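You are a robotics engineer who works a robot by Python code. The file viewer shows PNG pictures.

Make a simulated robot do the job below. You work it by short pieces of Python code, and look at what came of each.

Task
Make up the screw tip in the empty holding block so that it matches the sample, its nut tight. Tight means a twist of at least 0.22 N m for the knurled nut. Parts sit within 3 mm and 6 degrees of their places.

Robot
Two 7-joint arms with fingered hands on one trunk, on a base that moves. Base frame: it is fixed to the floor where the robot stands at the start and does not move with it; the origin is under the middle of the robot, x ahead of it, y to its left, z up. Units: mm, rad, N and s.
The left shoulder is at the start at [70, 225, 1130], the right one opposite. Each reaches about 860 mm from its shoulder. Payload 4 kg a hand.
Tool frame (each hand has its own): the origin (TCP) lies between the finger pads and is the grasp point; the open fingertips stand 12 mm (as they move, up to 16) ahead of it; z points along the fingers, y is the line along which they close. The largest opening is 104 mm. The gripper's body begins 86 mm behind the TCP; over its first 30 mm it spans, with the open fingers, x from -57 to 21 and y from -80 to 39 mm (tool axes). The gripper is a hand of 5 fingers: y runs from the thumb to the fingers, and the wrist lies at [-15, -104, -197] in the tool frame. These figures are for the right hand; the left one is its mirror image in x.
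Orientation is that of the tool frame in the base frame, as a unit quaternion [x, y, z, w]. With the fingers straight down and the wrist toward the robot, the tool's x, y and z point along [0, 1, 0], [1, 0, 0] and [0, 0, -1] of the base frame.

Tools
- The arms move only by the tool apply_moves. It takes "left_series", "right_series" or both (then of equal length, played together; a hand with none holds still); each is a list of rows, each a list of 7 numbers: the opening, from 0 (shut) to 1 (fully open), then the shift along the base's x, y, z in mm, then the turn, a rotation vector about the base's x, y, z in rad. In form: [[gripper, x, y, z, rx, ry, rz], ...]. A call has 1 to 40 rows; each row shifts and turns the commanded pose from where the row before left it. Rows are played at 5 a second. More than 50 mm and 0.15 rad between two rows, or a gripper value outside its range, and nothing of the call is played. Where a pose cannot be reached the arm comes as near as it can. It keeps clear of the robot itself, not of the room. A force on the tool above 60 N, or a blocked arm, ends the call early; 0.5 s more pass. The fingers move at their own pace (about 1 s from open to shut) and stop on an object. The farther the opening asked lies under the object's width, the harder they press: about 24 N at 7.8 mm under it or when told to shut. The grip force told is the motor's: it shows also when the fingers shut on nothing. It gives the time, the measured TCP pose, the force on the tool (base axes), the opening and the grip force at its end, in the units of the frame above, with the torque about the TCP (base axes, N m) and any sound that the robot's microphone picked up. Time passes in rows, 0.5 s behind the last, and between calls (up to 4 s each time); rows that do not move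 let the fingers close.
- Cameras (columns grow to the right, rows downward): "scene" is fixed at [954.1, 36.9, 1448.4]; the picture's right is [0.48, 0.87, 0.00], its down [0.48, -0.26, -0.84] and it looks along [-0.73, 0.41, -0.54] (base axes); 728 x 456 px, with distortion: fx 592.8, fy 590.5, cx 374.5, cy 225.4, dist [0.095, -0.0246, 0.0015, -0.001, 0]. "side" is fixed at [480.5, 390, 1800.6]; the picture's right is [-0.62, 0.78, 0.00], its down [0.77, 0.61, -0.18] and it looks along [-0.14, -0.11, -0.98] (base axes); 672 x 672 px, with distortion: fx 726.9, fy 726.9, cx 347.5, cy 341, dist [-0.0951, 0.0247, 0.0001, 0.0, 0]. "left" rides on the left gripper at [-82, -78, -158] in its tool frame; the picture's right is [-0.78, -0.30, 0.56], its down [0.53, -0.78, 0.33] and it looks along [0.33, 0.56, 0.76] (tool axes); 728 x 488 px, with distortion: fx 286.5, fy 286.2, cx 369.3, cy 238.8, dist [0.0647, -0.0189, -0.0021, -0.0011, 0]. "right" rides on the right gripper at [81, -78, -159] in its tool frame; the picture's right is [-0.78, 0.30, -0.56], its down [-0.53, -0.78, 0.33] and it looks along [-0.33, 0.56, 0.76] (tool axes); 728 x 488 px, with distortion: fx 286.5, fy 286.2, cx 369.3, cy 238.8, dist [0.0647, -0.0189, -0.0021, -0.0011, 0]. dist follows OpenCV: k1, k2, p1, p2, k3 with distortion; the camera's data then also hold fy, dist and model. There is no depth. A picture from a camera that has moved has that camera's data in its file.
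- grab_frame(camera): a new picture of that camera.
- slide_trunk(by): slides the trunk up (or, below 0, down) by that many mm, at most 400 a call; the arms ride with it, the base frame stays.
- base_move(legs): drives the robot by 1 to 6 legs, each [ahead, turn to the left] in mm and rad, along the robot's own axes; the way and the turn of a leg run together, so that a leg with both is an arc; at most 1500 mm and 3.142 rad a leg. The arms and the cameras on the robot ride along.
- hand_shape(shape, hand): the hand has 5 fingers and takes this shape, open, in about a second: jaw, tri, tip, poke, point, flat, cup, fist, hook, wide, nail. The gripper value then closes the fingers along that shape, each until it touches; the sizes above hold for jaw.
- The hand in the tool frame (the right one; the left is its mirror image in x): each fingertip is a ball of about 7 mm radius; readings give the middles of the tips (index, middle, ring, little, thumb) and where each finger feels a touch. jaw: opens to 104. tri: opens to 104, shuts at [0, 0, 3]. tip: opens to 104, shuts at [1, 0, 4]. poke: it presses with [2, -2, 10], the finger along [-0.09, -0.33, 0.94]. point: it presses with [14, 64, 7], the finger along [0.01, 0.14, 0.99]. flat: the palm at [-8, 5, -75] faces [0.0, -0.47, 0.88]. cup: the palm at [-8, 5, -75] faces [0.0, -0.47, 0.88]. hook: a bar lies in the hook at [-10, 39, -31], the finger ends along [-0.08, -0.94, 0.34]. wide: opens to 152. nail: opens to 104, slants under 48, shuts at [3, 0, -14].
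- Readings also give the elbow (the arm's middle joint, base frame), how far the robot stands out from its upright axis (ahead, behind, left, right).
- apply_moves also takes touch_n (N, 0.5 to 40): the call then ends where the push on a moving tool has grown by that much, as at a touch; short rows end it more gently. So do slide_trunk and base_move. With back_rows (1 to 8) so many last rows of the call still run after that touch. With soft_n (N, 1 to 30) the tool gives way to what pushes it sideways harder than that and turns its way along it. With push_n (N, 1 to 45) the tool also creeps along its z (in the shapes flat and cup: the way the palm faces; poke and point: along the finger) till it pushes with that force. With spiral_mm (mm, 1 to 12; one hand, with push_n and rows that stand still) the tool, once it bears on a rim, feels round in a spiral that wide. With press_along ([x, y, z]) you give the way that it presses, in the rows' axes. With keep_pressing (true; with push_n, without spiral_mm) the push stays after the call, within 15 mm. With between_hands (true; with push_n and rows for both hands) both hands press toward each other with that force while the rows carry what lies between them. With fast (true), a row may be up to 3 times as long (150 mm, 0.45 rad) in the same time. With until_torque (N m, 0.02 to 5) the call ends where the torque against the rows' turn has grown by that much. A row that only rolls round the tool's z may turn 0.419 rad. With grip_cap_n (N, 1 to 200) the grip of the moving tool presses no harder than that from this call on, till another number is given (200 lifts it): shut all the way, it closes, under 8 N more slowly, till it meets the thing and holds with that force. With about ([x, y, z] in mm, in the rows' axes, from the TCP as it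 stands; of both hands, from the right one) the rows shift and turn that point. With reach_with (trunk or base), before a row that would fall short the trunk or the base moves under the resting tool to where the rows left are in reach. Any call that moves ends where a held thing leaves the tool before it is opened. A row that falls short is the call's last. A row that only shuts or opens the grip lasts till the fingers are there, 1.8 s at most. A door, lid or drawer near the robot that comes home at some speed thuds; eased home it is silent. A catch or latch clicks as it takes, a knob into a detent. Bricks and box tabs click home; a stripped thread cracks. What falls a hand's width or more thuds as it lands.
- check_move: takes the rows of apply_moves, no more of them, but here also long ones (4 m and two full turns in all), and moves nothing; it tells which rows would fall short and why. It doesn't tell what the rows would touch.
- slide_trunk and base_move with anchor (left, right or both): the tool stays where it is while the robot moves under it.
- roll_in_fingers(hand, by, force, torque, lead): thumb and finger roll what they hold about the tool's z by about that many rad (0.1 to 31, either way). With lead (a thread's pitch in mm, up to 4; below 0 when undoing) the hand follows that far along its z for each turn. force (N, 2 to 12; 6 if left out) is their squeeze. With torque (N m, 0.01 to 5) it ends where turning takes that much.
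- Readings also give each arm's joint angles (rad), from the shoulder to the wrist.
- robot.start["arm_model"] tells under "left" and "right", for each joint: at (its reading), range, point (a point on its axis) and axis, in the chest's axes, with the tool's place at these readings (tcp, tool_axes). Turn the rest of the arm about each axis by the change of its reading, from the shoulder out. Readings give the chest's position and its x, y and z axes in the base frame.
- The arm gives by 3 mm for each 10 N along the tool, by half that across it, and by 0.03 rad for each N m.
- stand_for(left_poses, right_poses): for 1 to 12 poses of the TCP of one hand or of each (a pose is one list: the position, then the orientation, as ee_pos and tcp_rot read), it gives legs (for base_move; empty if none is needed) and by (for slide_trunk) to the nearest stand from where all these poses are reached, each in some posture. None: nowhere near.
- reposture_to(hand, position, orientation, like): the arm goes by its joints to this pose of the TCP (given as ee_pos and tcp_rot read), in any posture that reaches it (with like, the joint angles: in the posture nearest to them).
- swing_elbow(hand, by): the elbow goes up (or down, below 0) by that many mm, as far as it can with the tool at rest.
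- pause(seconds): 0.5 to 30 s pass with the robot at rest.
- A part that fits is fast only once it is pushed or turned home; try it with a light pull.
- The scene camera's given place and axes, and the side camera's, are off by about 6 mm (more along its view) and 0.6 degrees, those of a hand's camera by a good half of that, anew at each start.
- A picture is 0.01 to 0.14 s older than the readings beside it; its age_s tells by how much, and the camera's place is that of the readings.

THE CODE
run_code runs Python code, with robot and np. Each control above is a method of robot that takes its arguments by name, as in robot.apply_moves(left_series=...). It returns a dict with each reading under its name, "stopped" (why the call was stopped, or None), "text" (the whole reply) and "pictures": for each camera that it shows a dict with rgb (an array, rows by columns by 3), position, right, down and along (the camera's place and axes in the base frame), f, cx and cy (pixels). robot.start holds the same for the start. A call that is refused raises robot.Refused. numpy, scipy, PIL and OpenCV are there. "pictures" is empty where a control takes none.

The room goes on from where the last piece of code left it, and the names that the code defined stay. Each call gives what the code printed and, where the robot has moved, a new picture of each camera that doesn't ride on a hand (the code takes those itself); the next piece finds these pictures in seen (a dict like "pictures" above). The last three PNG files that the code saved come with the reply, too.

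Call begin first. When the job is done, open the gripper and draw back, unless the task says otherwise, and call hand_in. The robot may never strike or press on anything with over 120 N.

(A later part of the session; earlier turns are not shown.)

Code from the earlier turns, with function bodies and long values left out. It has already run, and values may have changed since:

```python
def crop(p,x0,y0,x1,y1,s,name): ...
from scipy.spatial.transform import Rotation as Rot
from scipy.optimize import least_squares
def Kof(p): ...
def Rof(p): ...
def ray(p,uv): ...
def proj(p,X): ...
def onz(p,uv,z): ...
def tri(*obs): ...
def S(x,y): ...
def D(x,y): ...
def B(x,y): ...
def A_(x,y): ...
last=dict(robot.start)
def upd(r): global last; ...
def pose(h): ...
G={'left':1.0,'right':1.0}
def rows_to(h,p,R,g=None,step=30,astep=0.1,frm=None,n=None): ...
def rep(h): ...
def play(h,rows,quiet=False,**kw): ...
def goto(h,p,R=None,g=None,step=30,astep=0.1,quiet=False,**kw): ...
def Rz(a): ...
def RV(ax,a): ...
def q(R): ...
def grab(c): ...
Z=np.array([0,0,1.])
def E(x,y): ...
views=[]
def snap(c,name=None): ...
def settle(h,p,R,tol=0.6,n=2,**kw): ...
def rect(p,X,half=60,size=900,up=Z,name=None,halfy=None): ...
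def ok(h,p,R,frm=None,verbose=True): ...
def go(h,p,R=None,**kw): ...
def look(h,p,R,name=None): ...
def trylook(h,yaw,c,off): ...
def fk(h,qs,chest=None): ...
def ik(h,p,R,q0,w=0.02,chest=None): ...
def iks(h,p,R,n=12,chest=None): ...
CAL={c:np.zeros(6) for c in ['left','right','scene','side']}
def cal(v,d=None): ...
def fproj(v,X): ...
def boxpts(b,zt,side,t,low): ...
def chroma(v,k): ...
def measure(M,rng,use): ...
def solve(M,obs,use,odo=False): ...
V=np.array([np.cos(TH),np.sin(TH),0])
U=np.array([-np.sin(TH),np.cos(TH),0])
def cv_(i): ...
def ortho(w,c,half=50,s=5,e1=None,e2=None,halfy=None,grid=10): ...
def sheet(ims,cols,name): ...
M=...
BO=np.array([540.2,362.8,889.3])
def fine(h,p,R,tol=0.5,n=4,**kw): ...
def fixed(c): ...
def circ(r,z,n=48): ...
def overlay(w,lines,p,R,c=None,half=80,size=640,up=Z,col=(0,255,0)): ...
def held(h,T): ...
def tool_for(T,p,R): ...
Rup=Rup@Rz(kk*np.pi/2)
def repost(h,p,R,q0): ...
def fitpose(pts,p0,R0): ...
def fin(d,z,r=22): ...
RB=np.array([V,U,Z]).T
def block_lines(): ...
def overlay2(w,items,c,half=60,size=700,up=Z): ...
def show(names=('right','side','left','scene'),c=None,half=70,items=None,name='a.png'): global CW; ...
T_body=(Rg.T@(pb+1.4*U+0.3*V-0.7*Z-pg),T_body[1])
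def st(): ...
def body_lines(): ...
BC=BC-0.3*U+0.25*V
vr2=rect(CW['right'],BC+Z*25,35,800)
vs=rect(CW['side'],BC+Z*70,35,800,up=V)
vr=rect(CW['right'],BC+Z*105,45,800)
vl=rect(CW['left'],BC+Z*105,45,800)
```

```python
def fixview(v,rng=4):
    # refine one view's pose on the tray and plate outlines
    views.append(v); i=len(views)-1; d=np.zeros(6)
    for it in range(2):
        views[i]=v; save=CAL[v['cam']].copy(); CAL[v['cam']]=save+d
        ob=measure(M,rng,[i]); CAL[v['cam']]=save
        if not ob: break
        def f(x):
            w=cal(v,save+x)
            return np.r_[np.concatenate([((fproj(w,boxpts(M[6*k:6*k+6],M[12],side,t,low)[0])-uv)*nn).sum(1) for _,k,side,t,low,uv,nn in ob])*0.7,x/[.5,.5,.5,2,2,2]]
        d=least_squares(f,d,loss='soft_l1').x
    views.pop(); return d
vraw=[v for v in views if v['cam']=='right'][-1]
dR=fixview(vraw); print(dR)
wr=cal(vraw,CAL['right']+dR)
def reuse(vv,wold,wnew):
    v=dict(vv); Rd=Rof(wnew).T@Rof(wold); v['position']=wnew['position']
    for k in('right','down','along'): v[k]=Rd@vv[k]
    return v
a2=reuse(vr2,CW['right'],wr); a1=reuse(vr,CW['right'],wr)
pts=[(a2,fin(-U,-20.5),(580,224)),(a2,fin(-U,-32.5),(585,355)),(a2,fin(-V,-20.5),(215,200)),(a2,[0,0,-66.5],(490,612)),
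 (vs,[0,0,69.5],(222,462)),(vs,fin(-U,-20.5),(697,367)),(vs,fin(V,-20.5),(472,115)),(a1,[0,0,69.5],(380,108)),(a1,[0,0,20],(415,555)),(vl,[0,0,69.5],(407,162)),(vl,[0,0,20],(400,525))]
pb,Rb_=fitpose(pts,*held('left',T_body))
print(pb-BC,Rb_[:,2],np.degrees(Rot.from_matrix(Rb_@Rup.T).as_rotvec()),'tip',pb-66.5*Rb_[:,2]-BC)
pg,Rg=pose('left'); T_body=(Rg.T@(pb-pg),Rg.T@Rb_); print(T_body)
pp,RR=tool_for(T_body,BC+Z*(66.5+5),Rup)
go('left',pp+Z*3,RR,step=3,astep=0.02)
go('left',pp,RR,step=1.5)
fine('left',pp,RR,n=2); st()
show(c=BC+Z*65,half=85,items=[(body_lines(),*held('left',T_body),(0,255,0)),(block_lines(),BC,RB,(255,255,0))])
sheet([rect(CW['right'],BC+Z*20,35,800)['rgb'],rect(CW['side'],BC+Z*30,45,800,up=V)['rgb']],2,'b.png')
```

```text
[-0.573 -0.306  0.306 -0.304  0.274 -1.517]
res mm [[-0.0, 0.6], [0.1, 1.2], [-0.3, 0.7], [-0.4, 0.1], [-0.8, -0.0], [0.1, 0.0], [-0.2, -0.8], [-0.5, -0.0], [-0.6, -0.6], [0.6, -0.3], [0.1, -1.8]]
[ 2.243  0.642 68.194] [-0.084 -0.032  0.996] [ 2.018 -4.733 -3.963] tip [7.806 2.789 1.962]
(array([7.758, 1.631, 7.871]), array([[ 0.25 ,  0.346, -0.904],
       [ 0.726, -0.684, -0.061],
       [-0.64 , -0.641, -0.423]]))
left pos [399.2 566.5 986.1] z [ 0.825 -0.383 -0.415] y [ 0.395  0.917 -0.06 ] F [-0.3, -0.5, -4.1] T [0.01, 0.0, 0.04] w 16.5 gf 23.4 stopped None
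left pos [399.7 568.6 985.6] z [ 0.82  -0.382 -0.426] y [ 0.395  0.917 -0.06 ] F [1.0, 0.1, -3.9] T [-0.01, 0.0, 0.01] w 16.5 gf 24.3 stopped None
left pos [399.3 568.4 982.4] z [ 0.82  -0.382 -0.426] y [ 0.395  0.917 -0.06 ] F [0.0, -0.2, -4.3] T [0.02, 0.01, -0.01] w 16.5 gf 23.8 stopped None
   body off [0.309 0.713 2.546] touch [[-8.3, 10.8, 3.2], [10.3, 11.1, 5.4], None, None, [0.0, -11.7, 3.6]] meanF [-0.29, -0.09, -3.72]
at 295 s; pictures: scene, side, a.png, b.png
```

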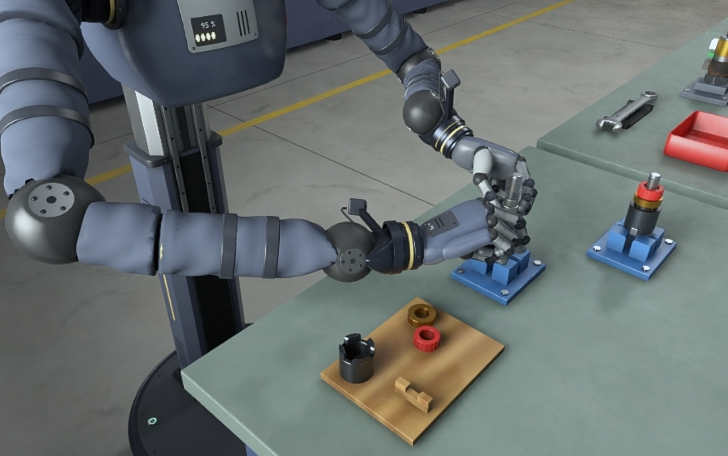

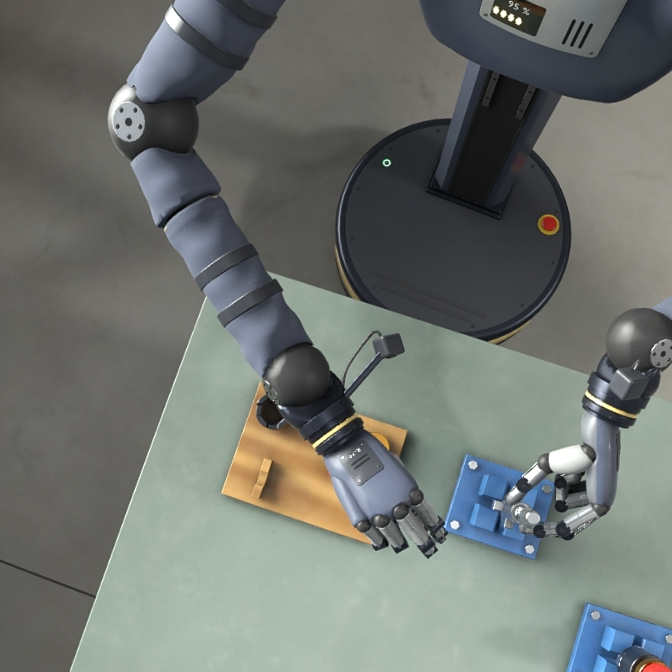

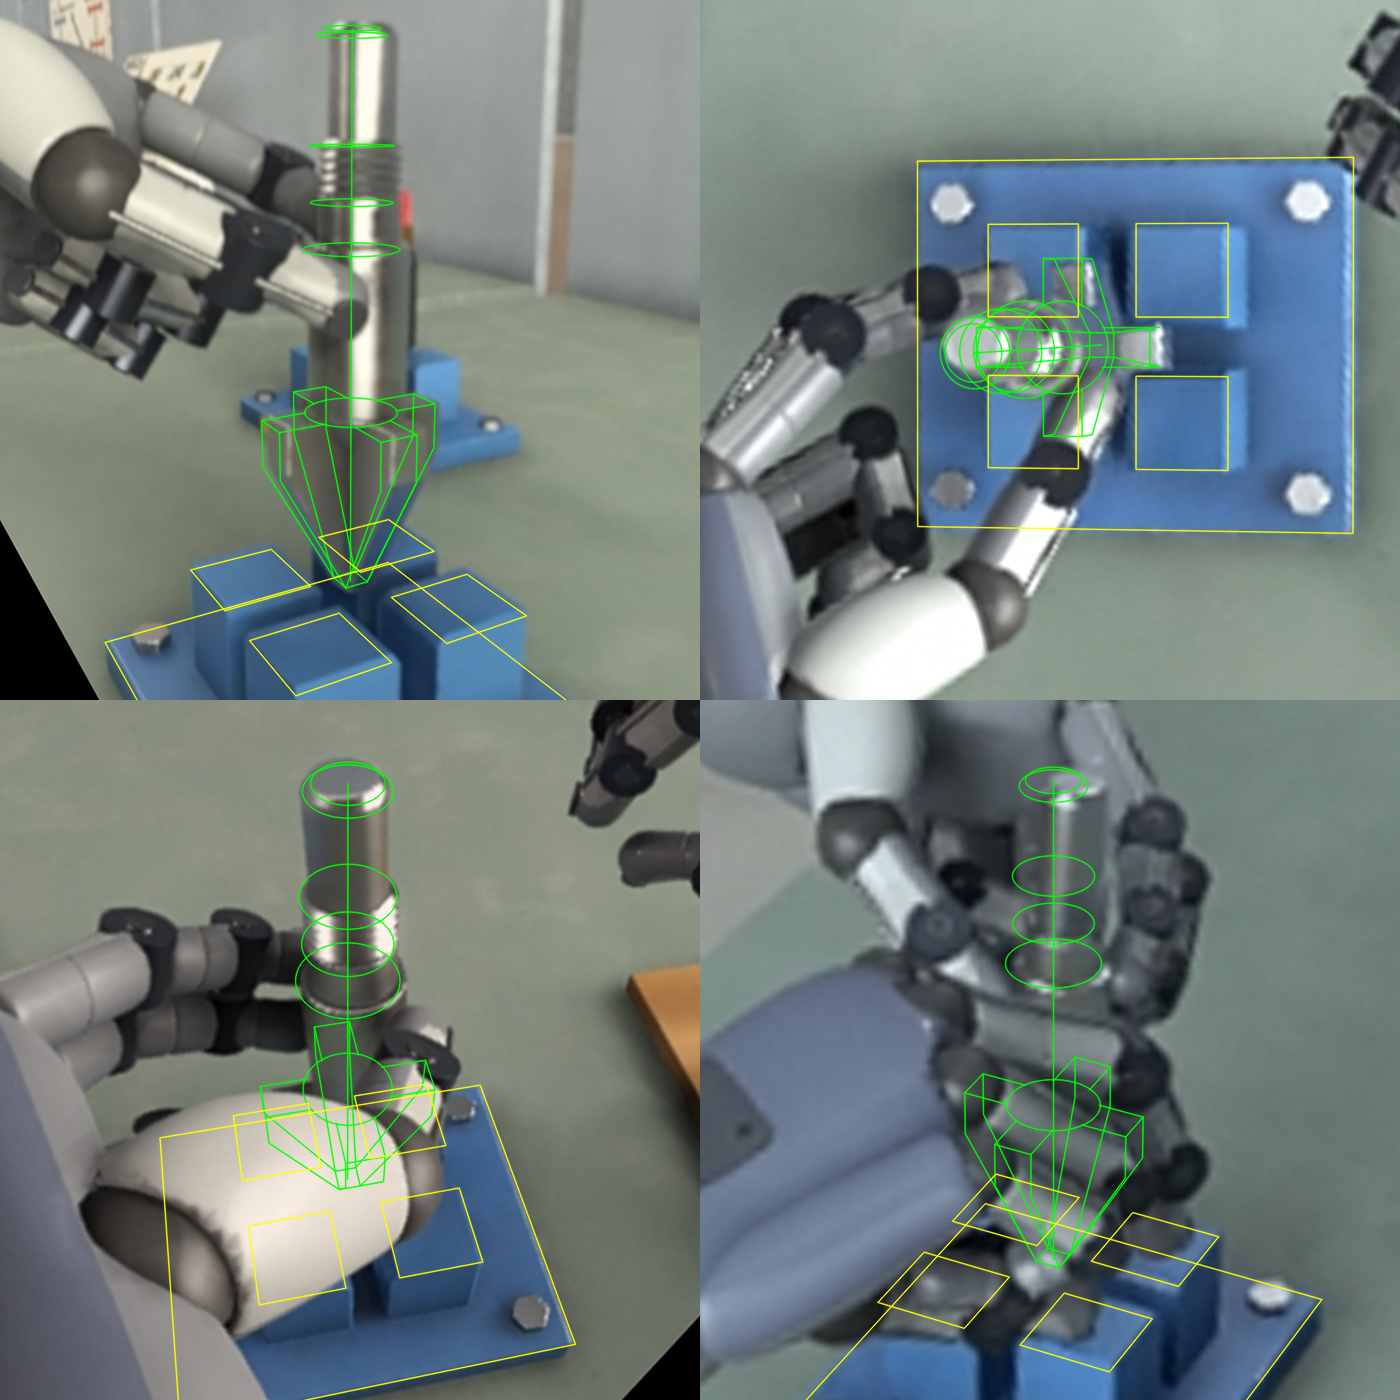

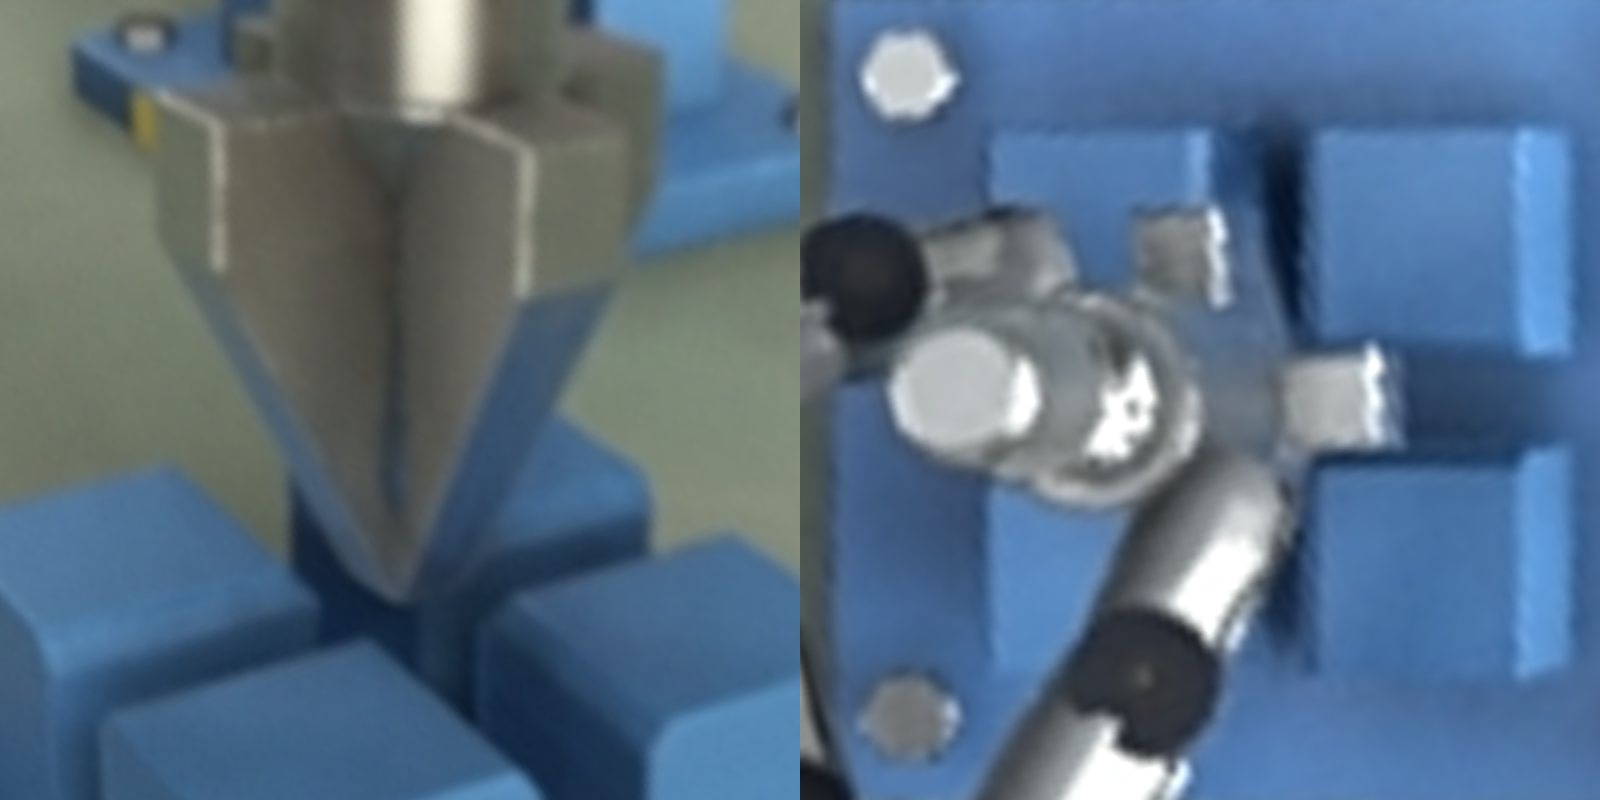

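```python
pb,Rb_=held('left',T_body); pg,Rg=pose('left'); T_body=(T_body[0],Rg.T@Rz(np.radians(2.0))@Rb_)
def descend(h,T,xy,Rw,z_to,dz=1.0,per=4,touch=4,gain=0.6,maxcalls=20):
    for i in range(maxcalls):
        pb,Rb=held(h,T)
        if pb[2]<z_to+0.3: return True
        e=np.r_[np.array(xy)[:2]-pb[:2],0]*gain
        rv=Rot.from_matrix(Rw@Rb.T).as_rotvec()*gain
        if np.linalg.norm(rv)<0.003: rv*=0
        n=int(min(per,max(1,np.ceil((pb[2]-z_to)/dz))))
        rows=[[G[h],*map(float,e/n-Z*dz),*map(float,rv/n)] for _ in range(n)]
        r=play(h,rows,quiet=True,touch_n=touch)
        print('  ',held(h,T)[0]-np.r_[np.array(xy)[:2],0],last[h+'_force'],last[h+'_torque'],r['stopped'] and 'STOP')
        if r['stopped']: return False
pp,RR=tool_for(T_body,BC+Z*(66.5+3),Rup); go('left',pp,RR,step=1,astep=0.012)
descend('left',T_body,BC,Rup,BC[2]+66.5-20,touch=3.5)
show(c=BC+Z*45,half=85,items=[(body_lines(),*held('left',T_body),(0,255,0)),(block_lines(),BC,RB,(255,255,0))])
sheet([rect(CW['right'],BC+Z*20,35,800)['rgb'],rect(CW['side'],BC+Z*30,45,800,up=V)['rgb']],2,'b.png')
```

```text
left pos [399.3 567.7 982.9] z [ 0.805 -0.418 -0.421] y [ 0.434  0.899 -0.061] F [-0.2, 0.1, -3.1] T [0.0, 0.01, 0.02] w 16.8 gf 24.1 stopped None
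   [ -0.175   0.013 970.465] [0.2, 0.7, -4.3] [0.03, 0.01, 0.01] None
   [ -0.087   1.213 966.561] [0.4, 0.2, -3.1] [0.01, -0.02, 0.01] None
   [ -0.556   0.723 962.671] [0.8, 1.0, -2.2] [0.04, -0.06, 0.02] STOP
at 300 s; pictures: scene, side, a.png, b.png
```

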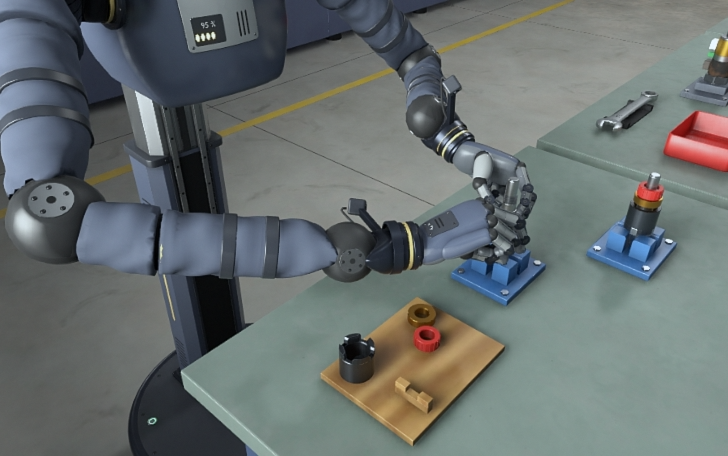

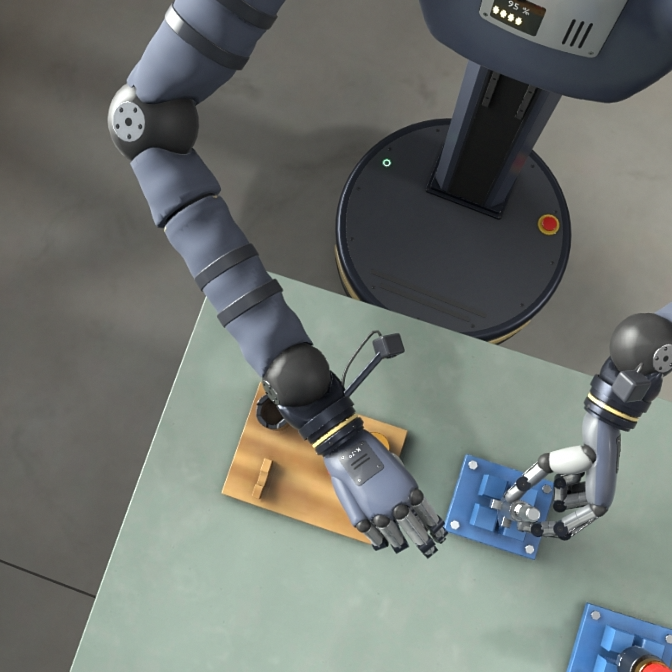

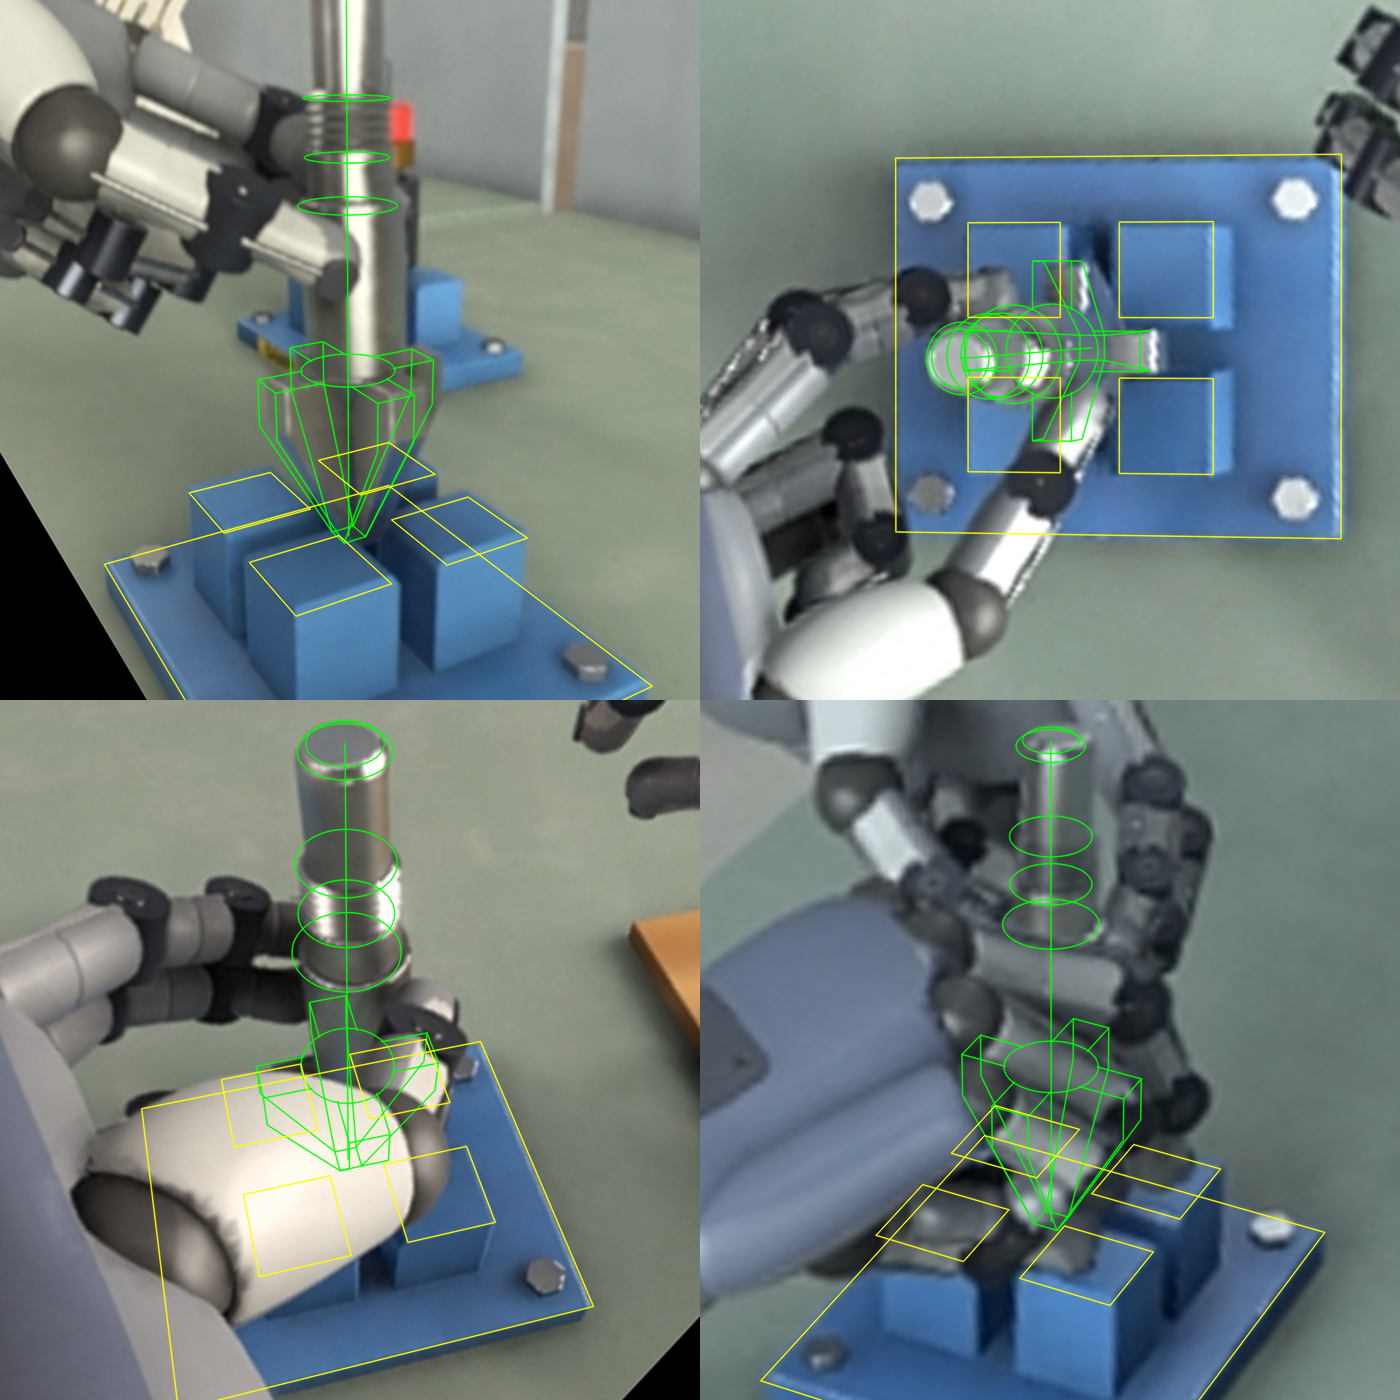

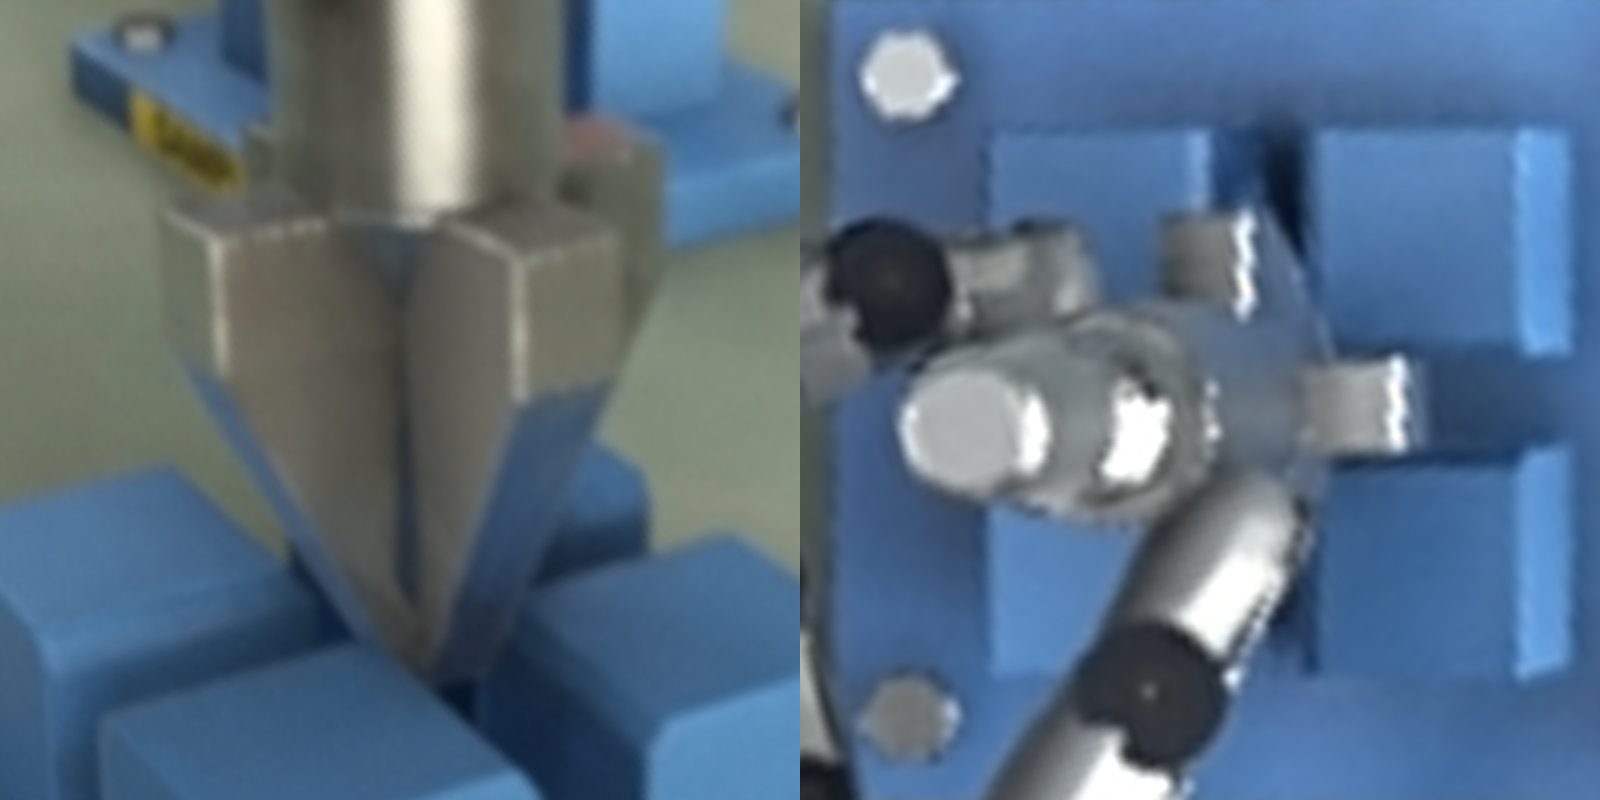

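```python
wr=cal([v for v in views if v['cam']=='right'][-1],CAL['right']+dR)
a2=reuse(rect(CW['right'],BC+Z*20,35,800),CW['right'],wr); vs=rect(CW['side'],BC+Z*30,45,800,up=V)
pts=[(a2,fin(-U,-20.5),(567,245)),(a2,fin(-U,-32.5),(565,390)),(a2,fin(-V,-20.5),(190,225)),(a2,[0,0,-66.5],(440,668)),
 (vs,[0,0,69.5],(160,425)),(vs,fin(-U,-20.5),(600,404)),(vs,fin(V,-20.5),(400,213))]
pb,Rb_=fitpose(pts,*held('left',T_body))
print(RB.T@(pb-BC),RB.T@Rb_[:,2],np.degrees(Rot.from_matrix(Rb_@Rup.T).as_rotvec()),'tip VU',RB.T@(pb-66.5*Rb_[:,2]-BC))
pg,Rg=pose('left'); T_body=(Rg.T@(pb-pg),Rg.T@Rb_)
play('left',[[0,0,0,1.5,0,0,0]]*2)
pp,RR=tool_for(T_body,BC+Z*(66.5-2),Rup)
go('left',pp,RR,step=1,astep=0.012); upd(robot.pause(seconds=0.5)); rep('left'); st()
show(c=BC+Z*45,half=85,items=[(body_lines(),*held('left',T_body),(0,255,0)),(block_lines(),BC,RB,(255,255,0))])
it=[(body_lines()[7:],np.r_[BC[:2],held('left',T_body)[0][2]],Rup,(255,0,0))]
sheet([overlay2(cal([v for v in views if v['cam']=='right'][-1],CAL['right']+dR),it,BC+Z*20,35,800),overlay2(CW['side'],it,BC+Z*30,45,800,up=V)],2,'b.png')
```

```text
res mm [[0.3, 0.0], [0.6, 0.1], [-0.6, 0.0], [-0.3, -0.0], [-0.1, 0.1], [-0.3, 0.2], [0.2, -0.4]]
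[-0.756 -2.235 62.942] [-0.004  0.057  0.998] [-2.988 -1.283  0.867] tip VU [-0.507 -5.999 -3.451]
left pos [398.9 568.3 976.6] z [ 0.806 -0.415 -0.422] y [ 0.431  0.9   -0.063] F [0.2, -0.5, -4.0] T [0.03, -0.04, -0.03] w 16.5 gf 24.3 stopped None
left pos [397.7 569.8 975. ] z [ 0.796 -0.397 -0.456] y [ 0.436  0.9   -0.023] F [0.9, 0.9, -3.1] T [0.03, -0.01, 0.0] w 16.5 gf 24.1 stopped None
left pos [397.8 569.8 975.1] z [ 0.795 -0.4   -0.456] y [ 0.438  0.899 -0.023] F [0.8, 0.5, -3.4] T [0.0, 0.03, -0.03] w 16.5 gf 24.1 stopped None
   body off [-0.74  -0.797 -2.333] touch [[-9.1, 11.1, 2.3], [6.3, 11.5, 3.8], None, None, [-2.2, -11.4, 3.3]] meanF [0.19, 0.02, -3.3]
at 303 s; pictures: scene, side, a.png, b.png
```

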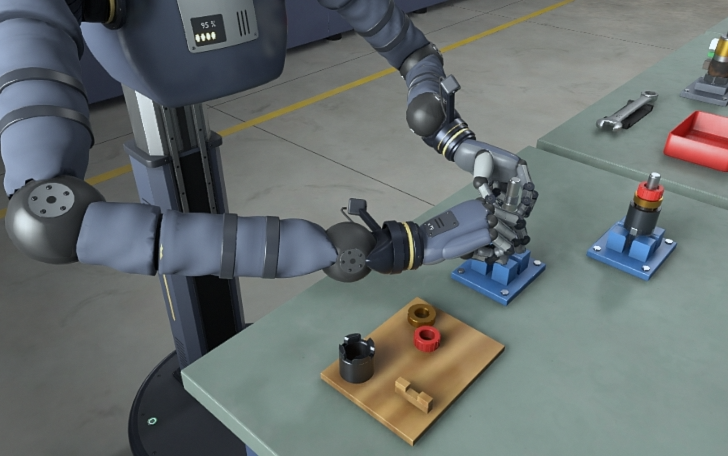

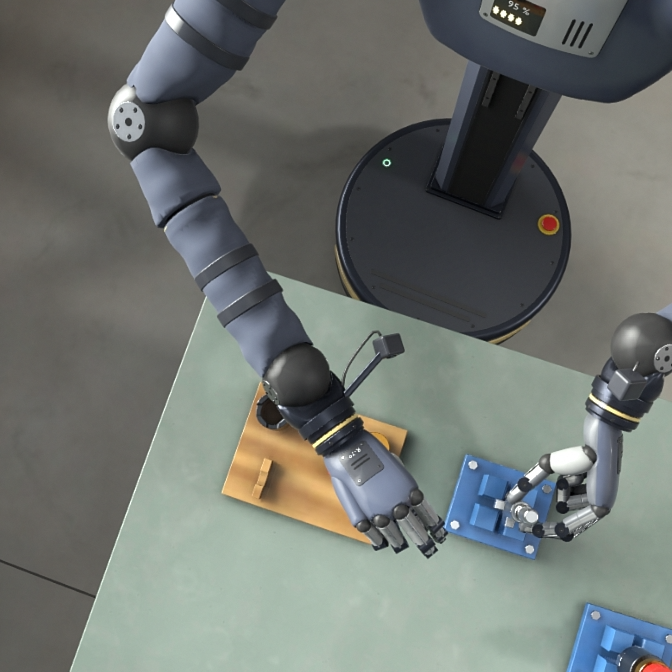

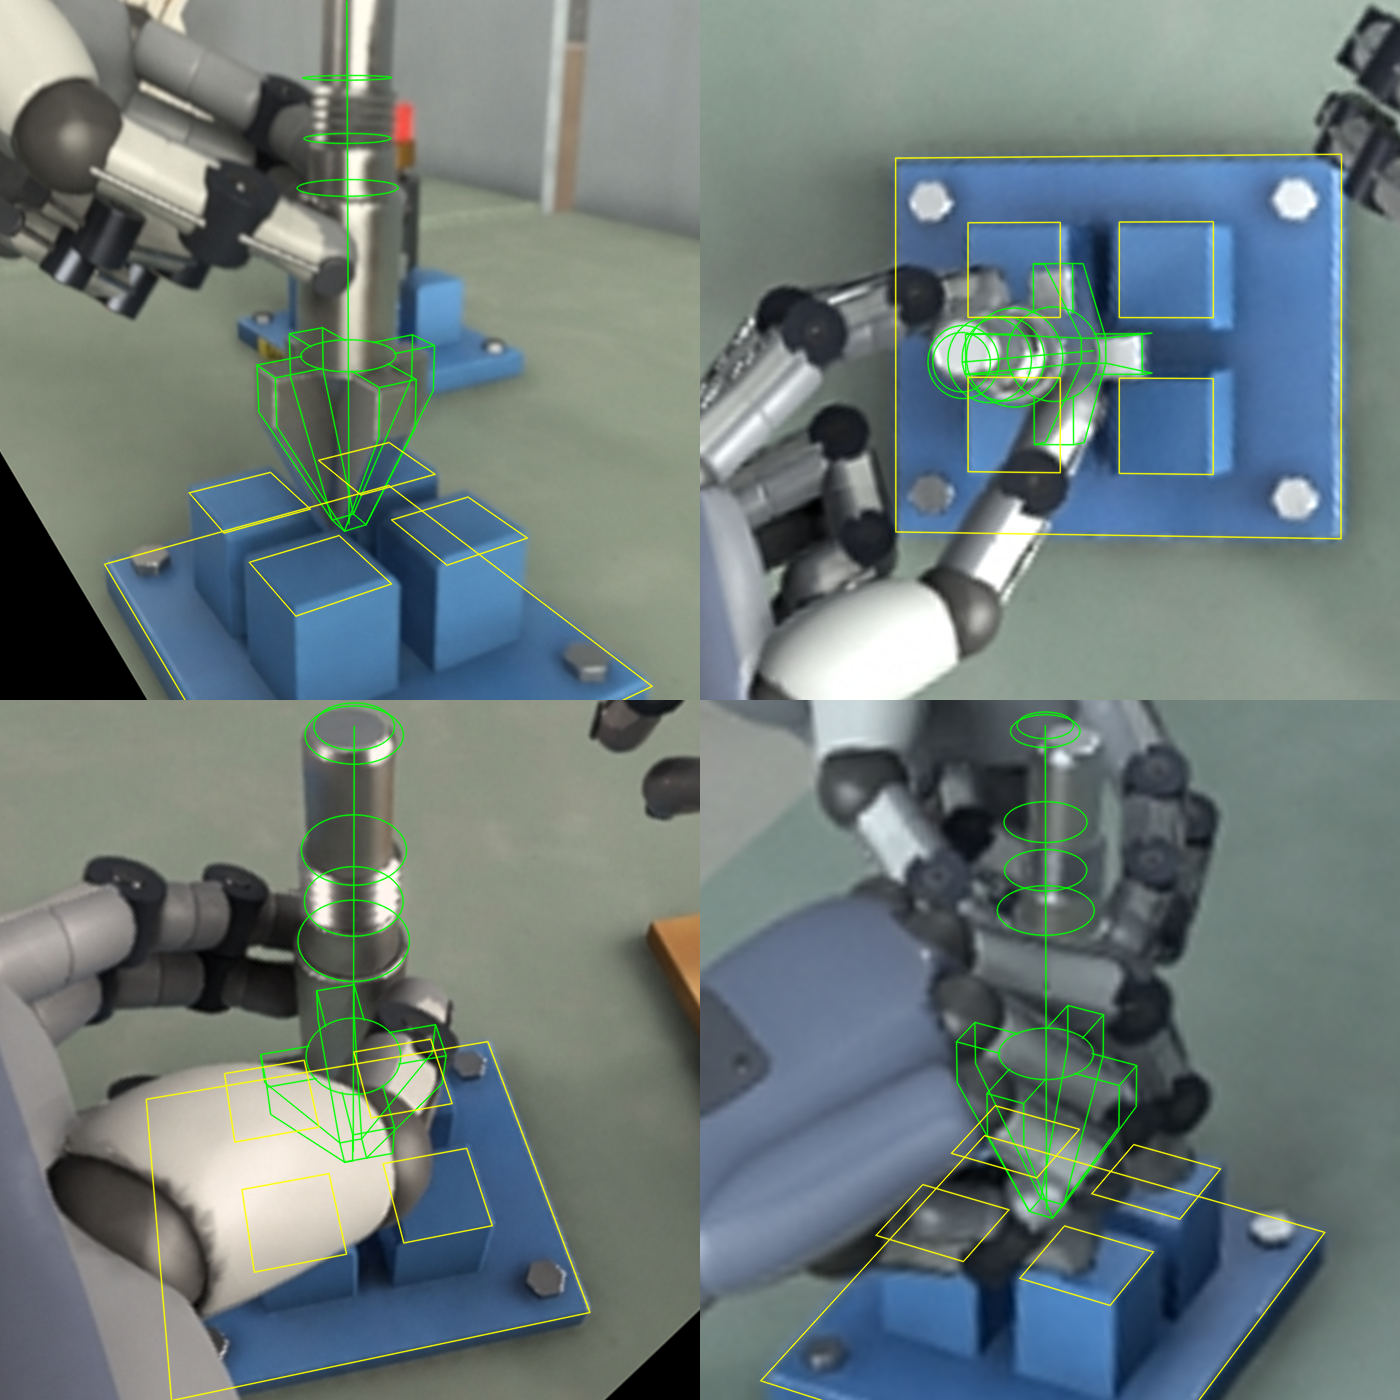

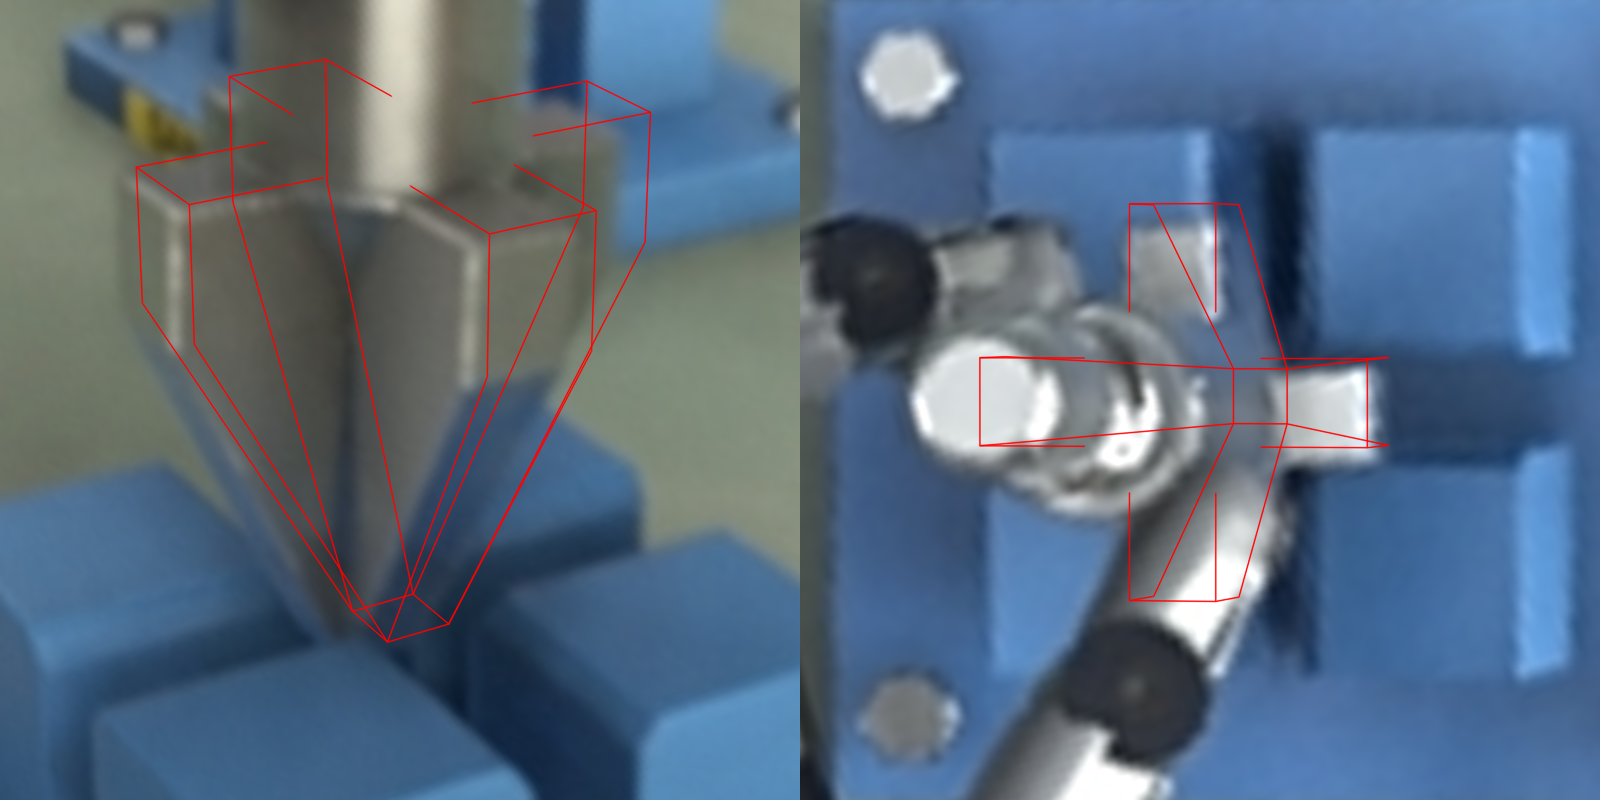

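```python
def refit(pr,ps):
    global T_body
    wr=cal([v for v in views if v['cam']=='right'][-1],CAL['right']+dR)
    a2=rect(wr,BC+Z*20,35,800); vs=rect(CW['side'],BC+Z*30,45,800,up=V)
    pts=[(a2,X,uv) for X,uv in zip([fin(-U,-20.5),fin(-U,-32.5),fin(-V,-20.5),[0,0,-66.5]],pr) if uv]+[(vs,X,uv) for X,uv in zip([[0,0,69.5],fin(-U,-20.5),fin(V,-20.5)],ps) if uv]
    pb,Rb_=fitpose(pts,*held('left',T_body))
    print(RB.T@(pb-BC),RB.T@Rb_[:,2],np.degrees(Rot.from_matrix(Rb_@Rup.T).as_rotvec()),'tip VU',RB.T@(pb-66.5*Rb_[:,2]-BC))
    pg,Rg=pose('left'); T_body=(Rg.T@(pb-pg),Rg.T@Rb_)
def show2():
    CW['right']=cal(snap('right')); CW['side']=fixed('side')
    it=[(body_lines()[4:6]+body_lines()[7:],np.r_[BC[:2],held('left',T_body)[0][2]],Rup,(255,0,0))]
    sheet([overlay2(cal(views[-1],CAL['right']+dR),it,BC+Z*20,35,800),overlay2(CW['side'],it,BC+Z*30,45,800,up=V)],2,'b.png')
refit([(520,235),(512,378),(150,190),(352,632)],[(178,400),(570,417),(372,228)])
pp,RR=tool_for(T_body,BC+Z*(66.5-2),Rup)
go('left',pp,RR,step=1,astep=0.012); upd(robot.pause(seconds=0.5)); rep('left'); st()
show2()
```

```text
res mm [[0.3, 0.0], [0.2, -0.0], [-0.9, -0.1], [0.3, 0.2], [0.2, -0.1], [-0.1, 0.2], [-0.2, -0.2]]
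[-1.523 -0.273 64.085] [ 0.047 -0.006  0.999] [-0.561  2.631  1.845] tip VU [-4.621  0.103 -2.342]
left pos [399.6 570.  974.2] z [ 0.802 -0.416 -0.428] y [0.464 0.886 0.009] F [0.5, 0.3, -3.3] T [0.02, 0.04, -0.02] w 16.5 gf 24.5 stopped None
left pos [399.7 570.1 974.2] z [ 0.803 -0.414 -0.429] y [0.463 0.886 0.01 ] F [-0.1, 0.0, -3.9] T [0.02, 0.02, -0.01] w 16.5 gf 23.6 stopped None
   body off [ 0.831 -0.44  -3.706] touch [[-8.9, 11.3, 3.4], [7.2, 10.9, 3.6], None, None, [-1.1, -11.7, 3.2]] meanF [0.03, -0.2, -3.87]
at 305 s; pictures: scene, side, b.png
```

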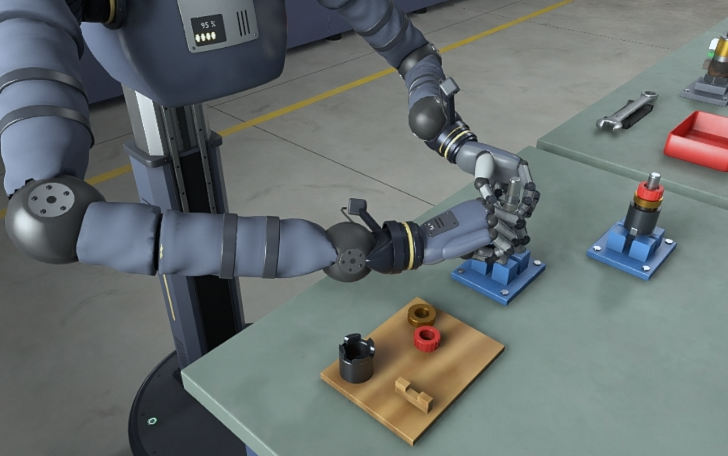

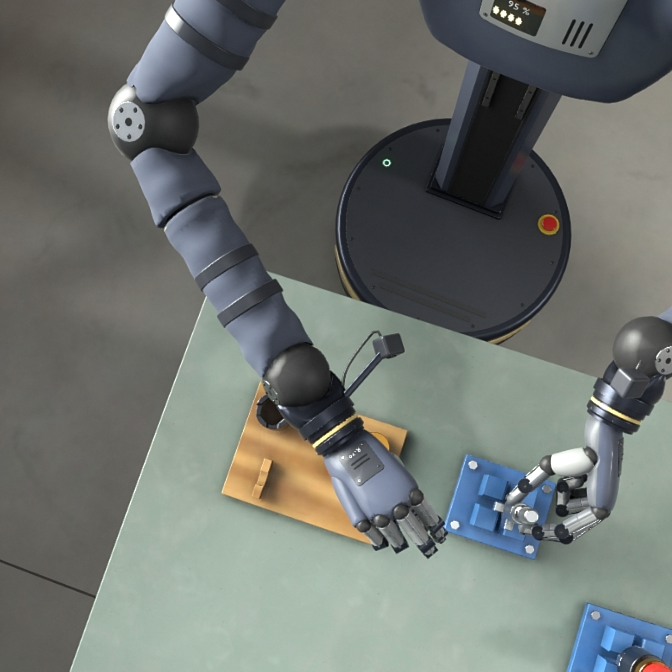

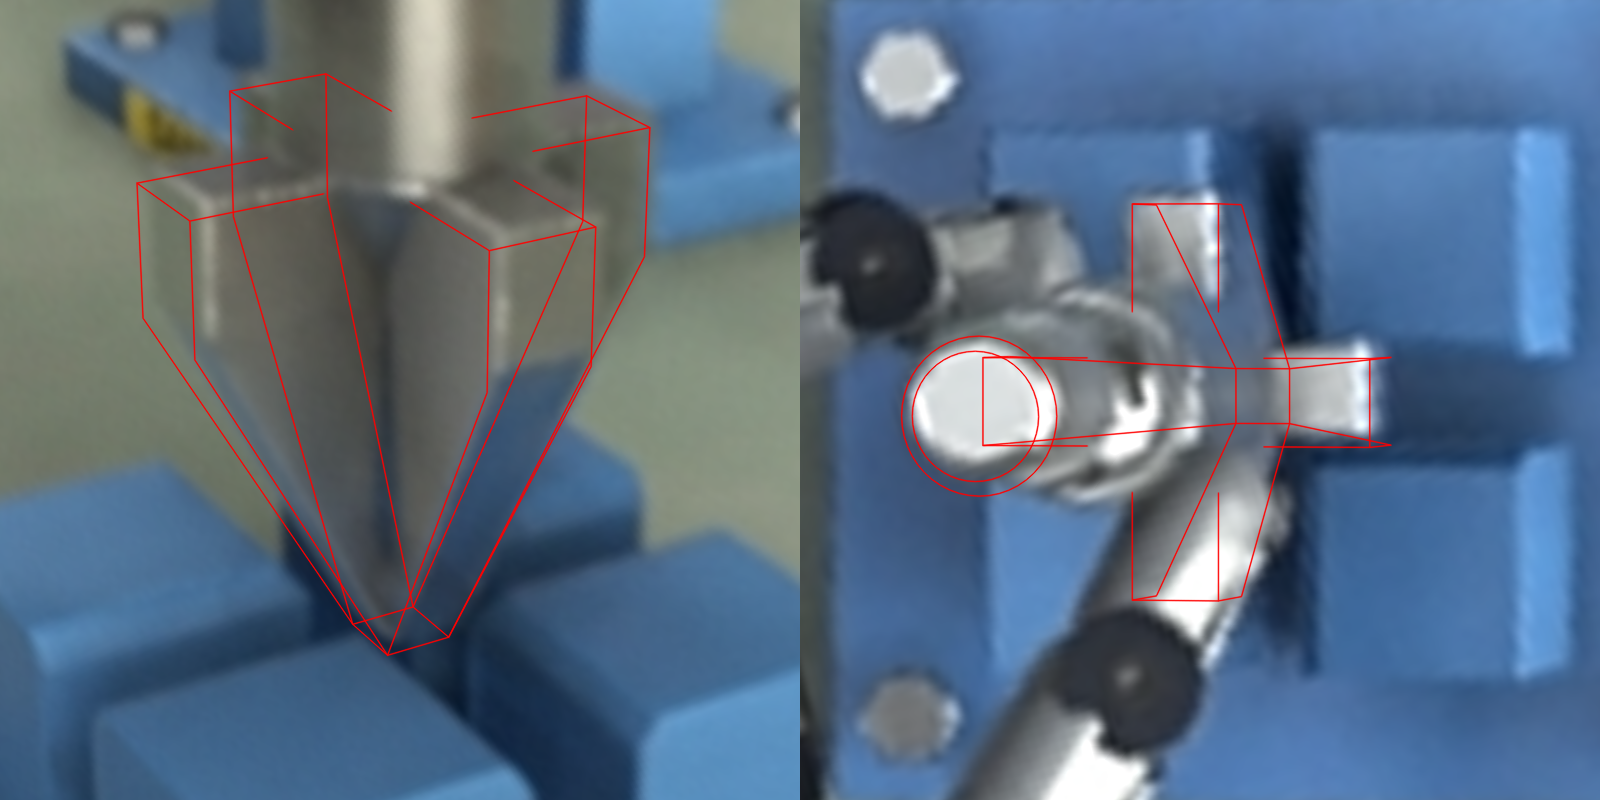

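```python
pb,Rb_=held('left',T_body); pg,Rg=pose('left'); T_body=(Rg.T@(pb+0.6*V+1.0*U+1.0*Z-pg),T_body[1])
descend('left',T_body,BC,Rup,BC[2]+66.5-22,touch=3.5,per=3)
show2()
```

```text
[  0.268   0.409 964.431] [0.4, 0.1, -3.6] [0.02, 0.03, -0.01] None
   [  0.668  -0.591 961.531] [-0.5, -0.3, -3.8] [0.05, 0.02, 0.0] None
   [  0.898   1.057 958.933] [0.3, 0.9, -5.2] [0.01, 0.04, 0.03] None
   [ -1.302  -0.443 955.233] [-0.9, -0.3, -3.3] [-0.01, 0.0, -0.01] None
   [  0.727   0.848 952.828] [0.2, -0.5, -3.1] [-0.03, -0.02, 0.01] None
   [ -0.455   0.697 949.622] [0.1, 0.0, -3.1] [-0.01, -0.01, -0.03] None
   [  0.257   0.93  946.618] [0.6, -0.2, -4.0] [0.05, 0.0, 0.02] None
at 311 s; pictures: scene, side, b.png
```

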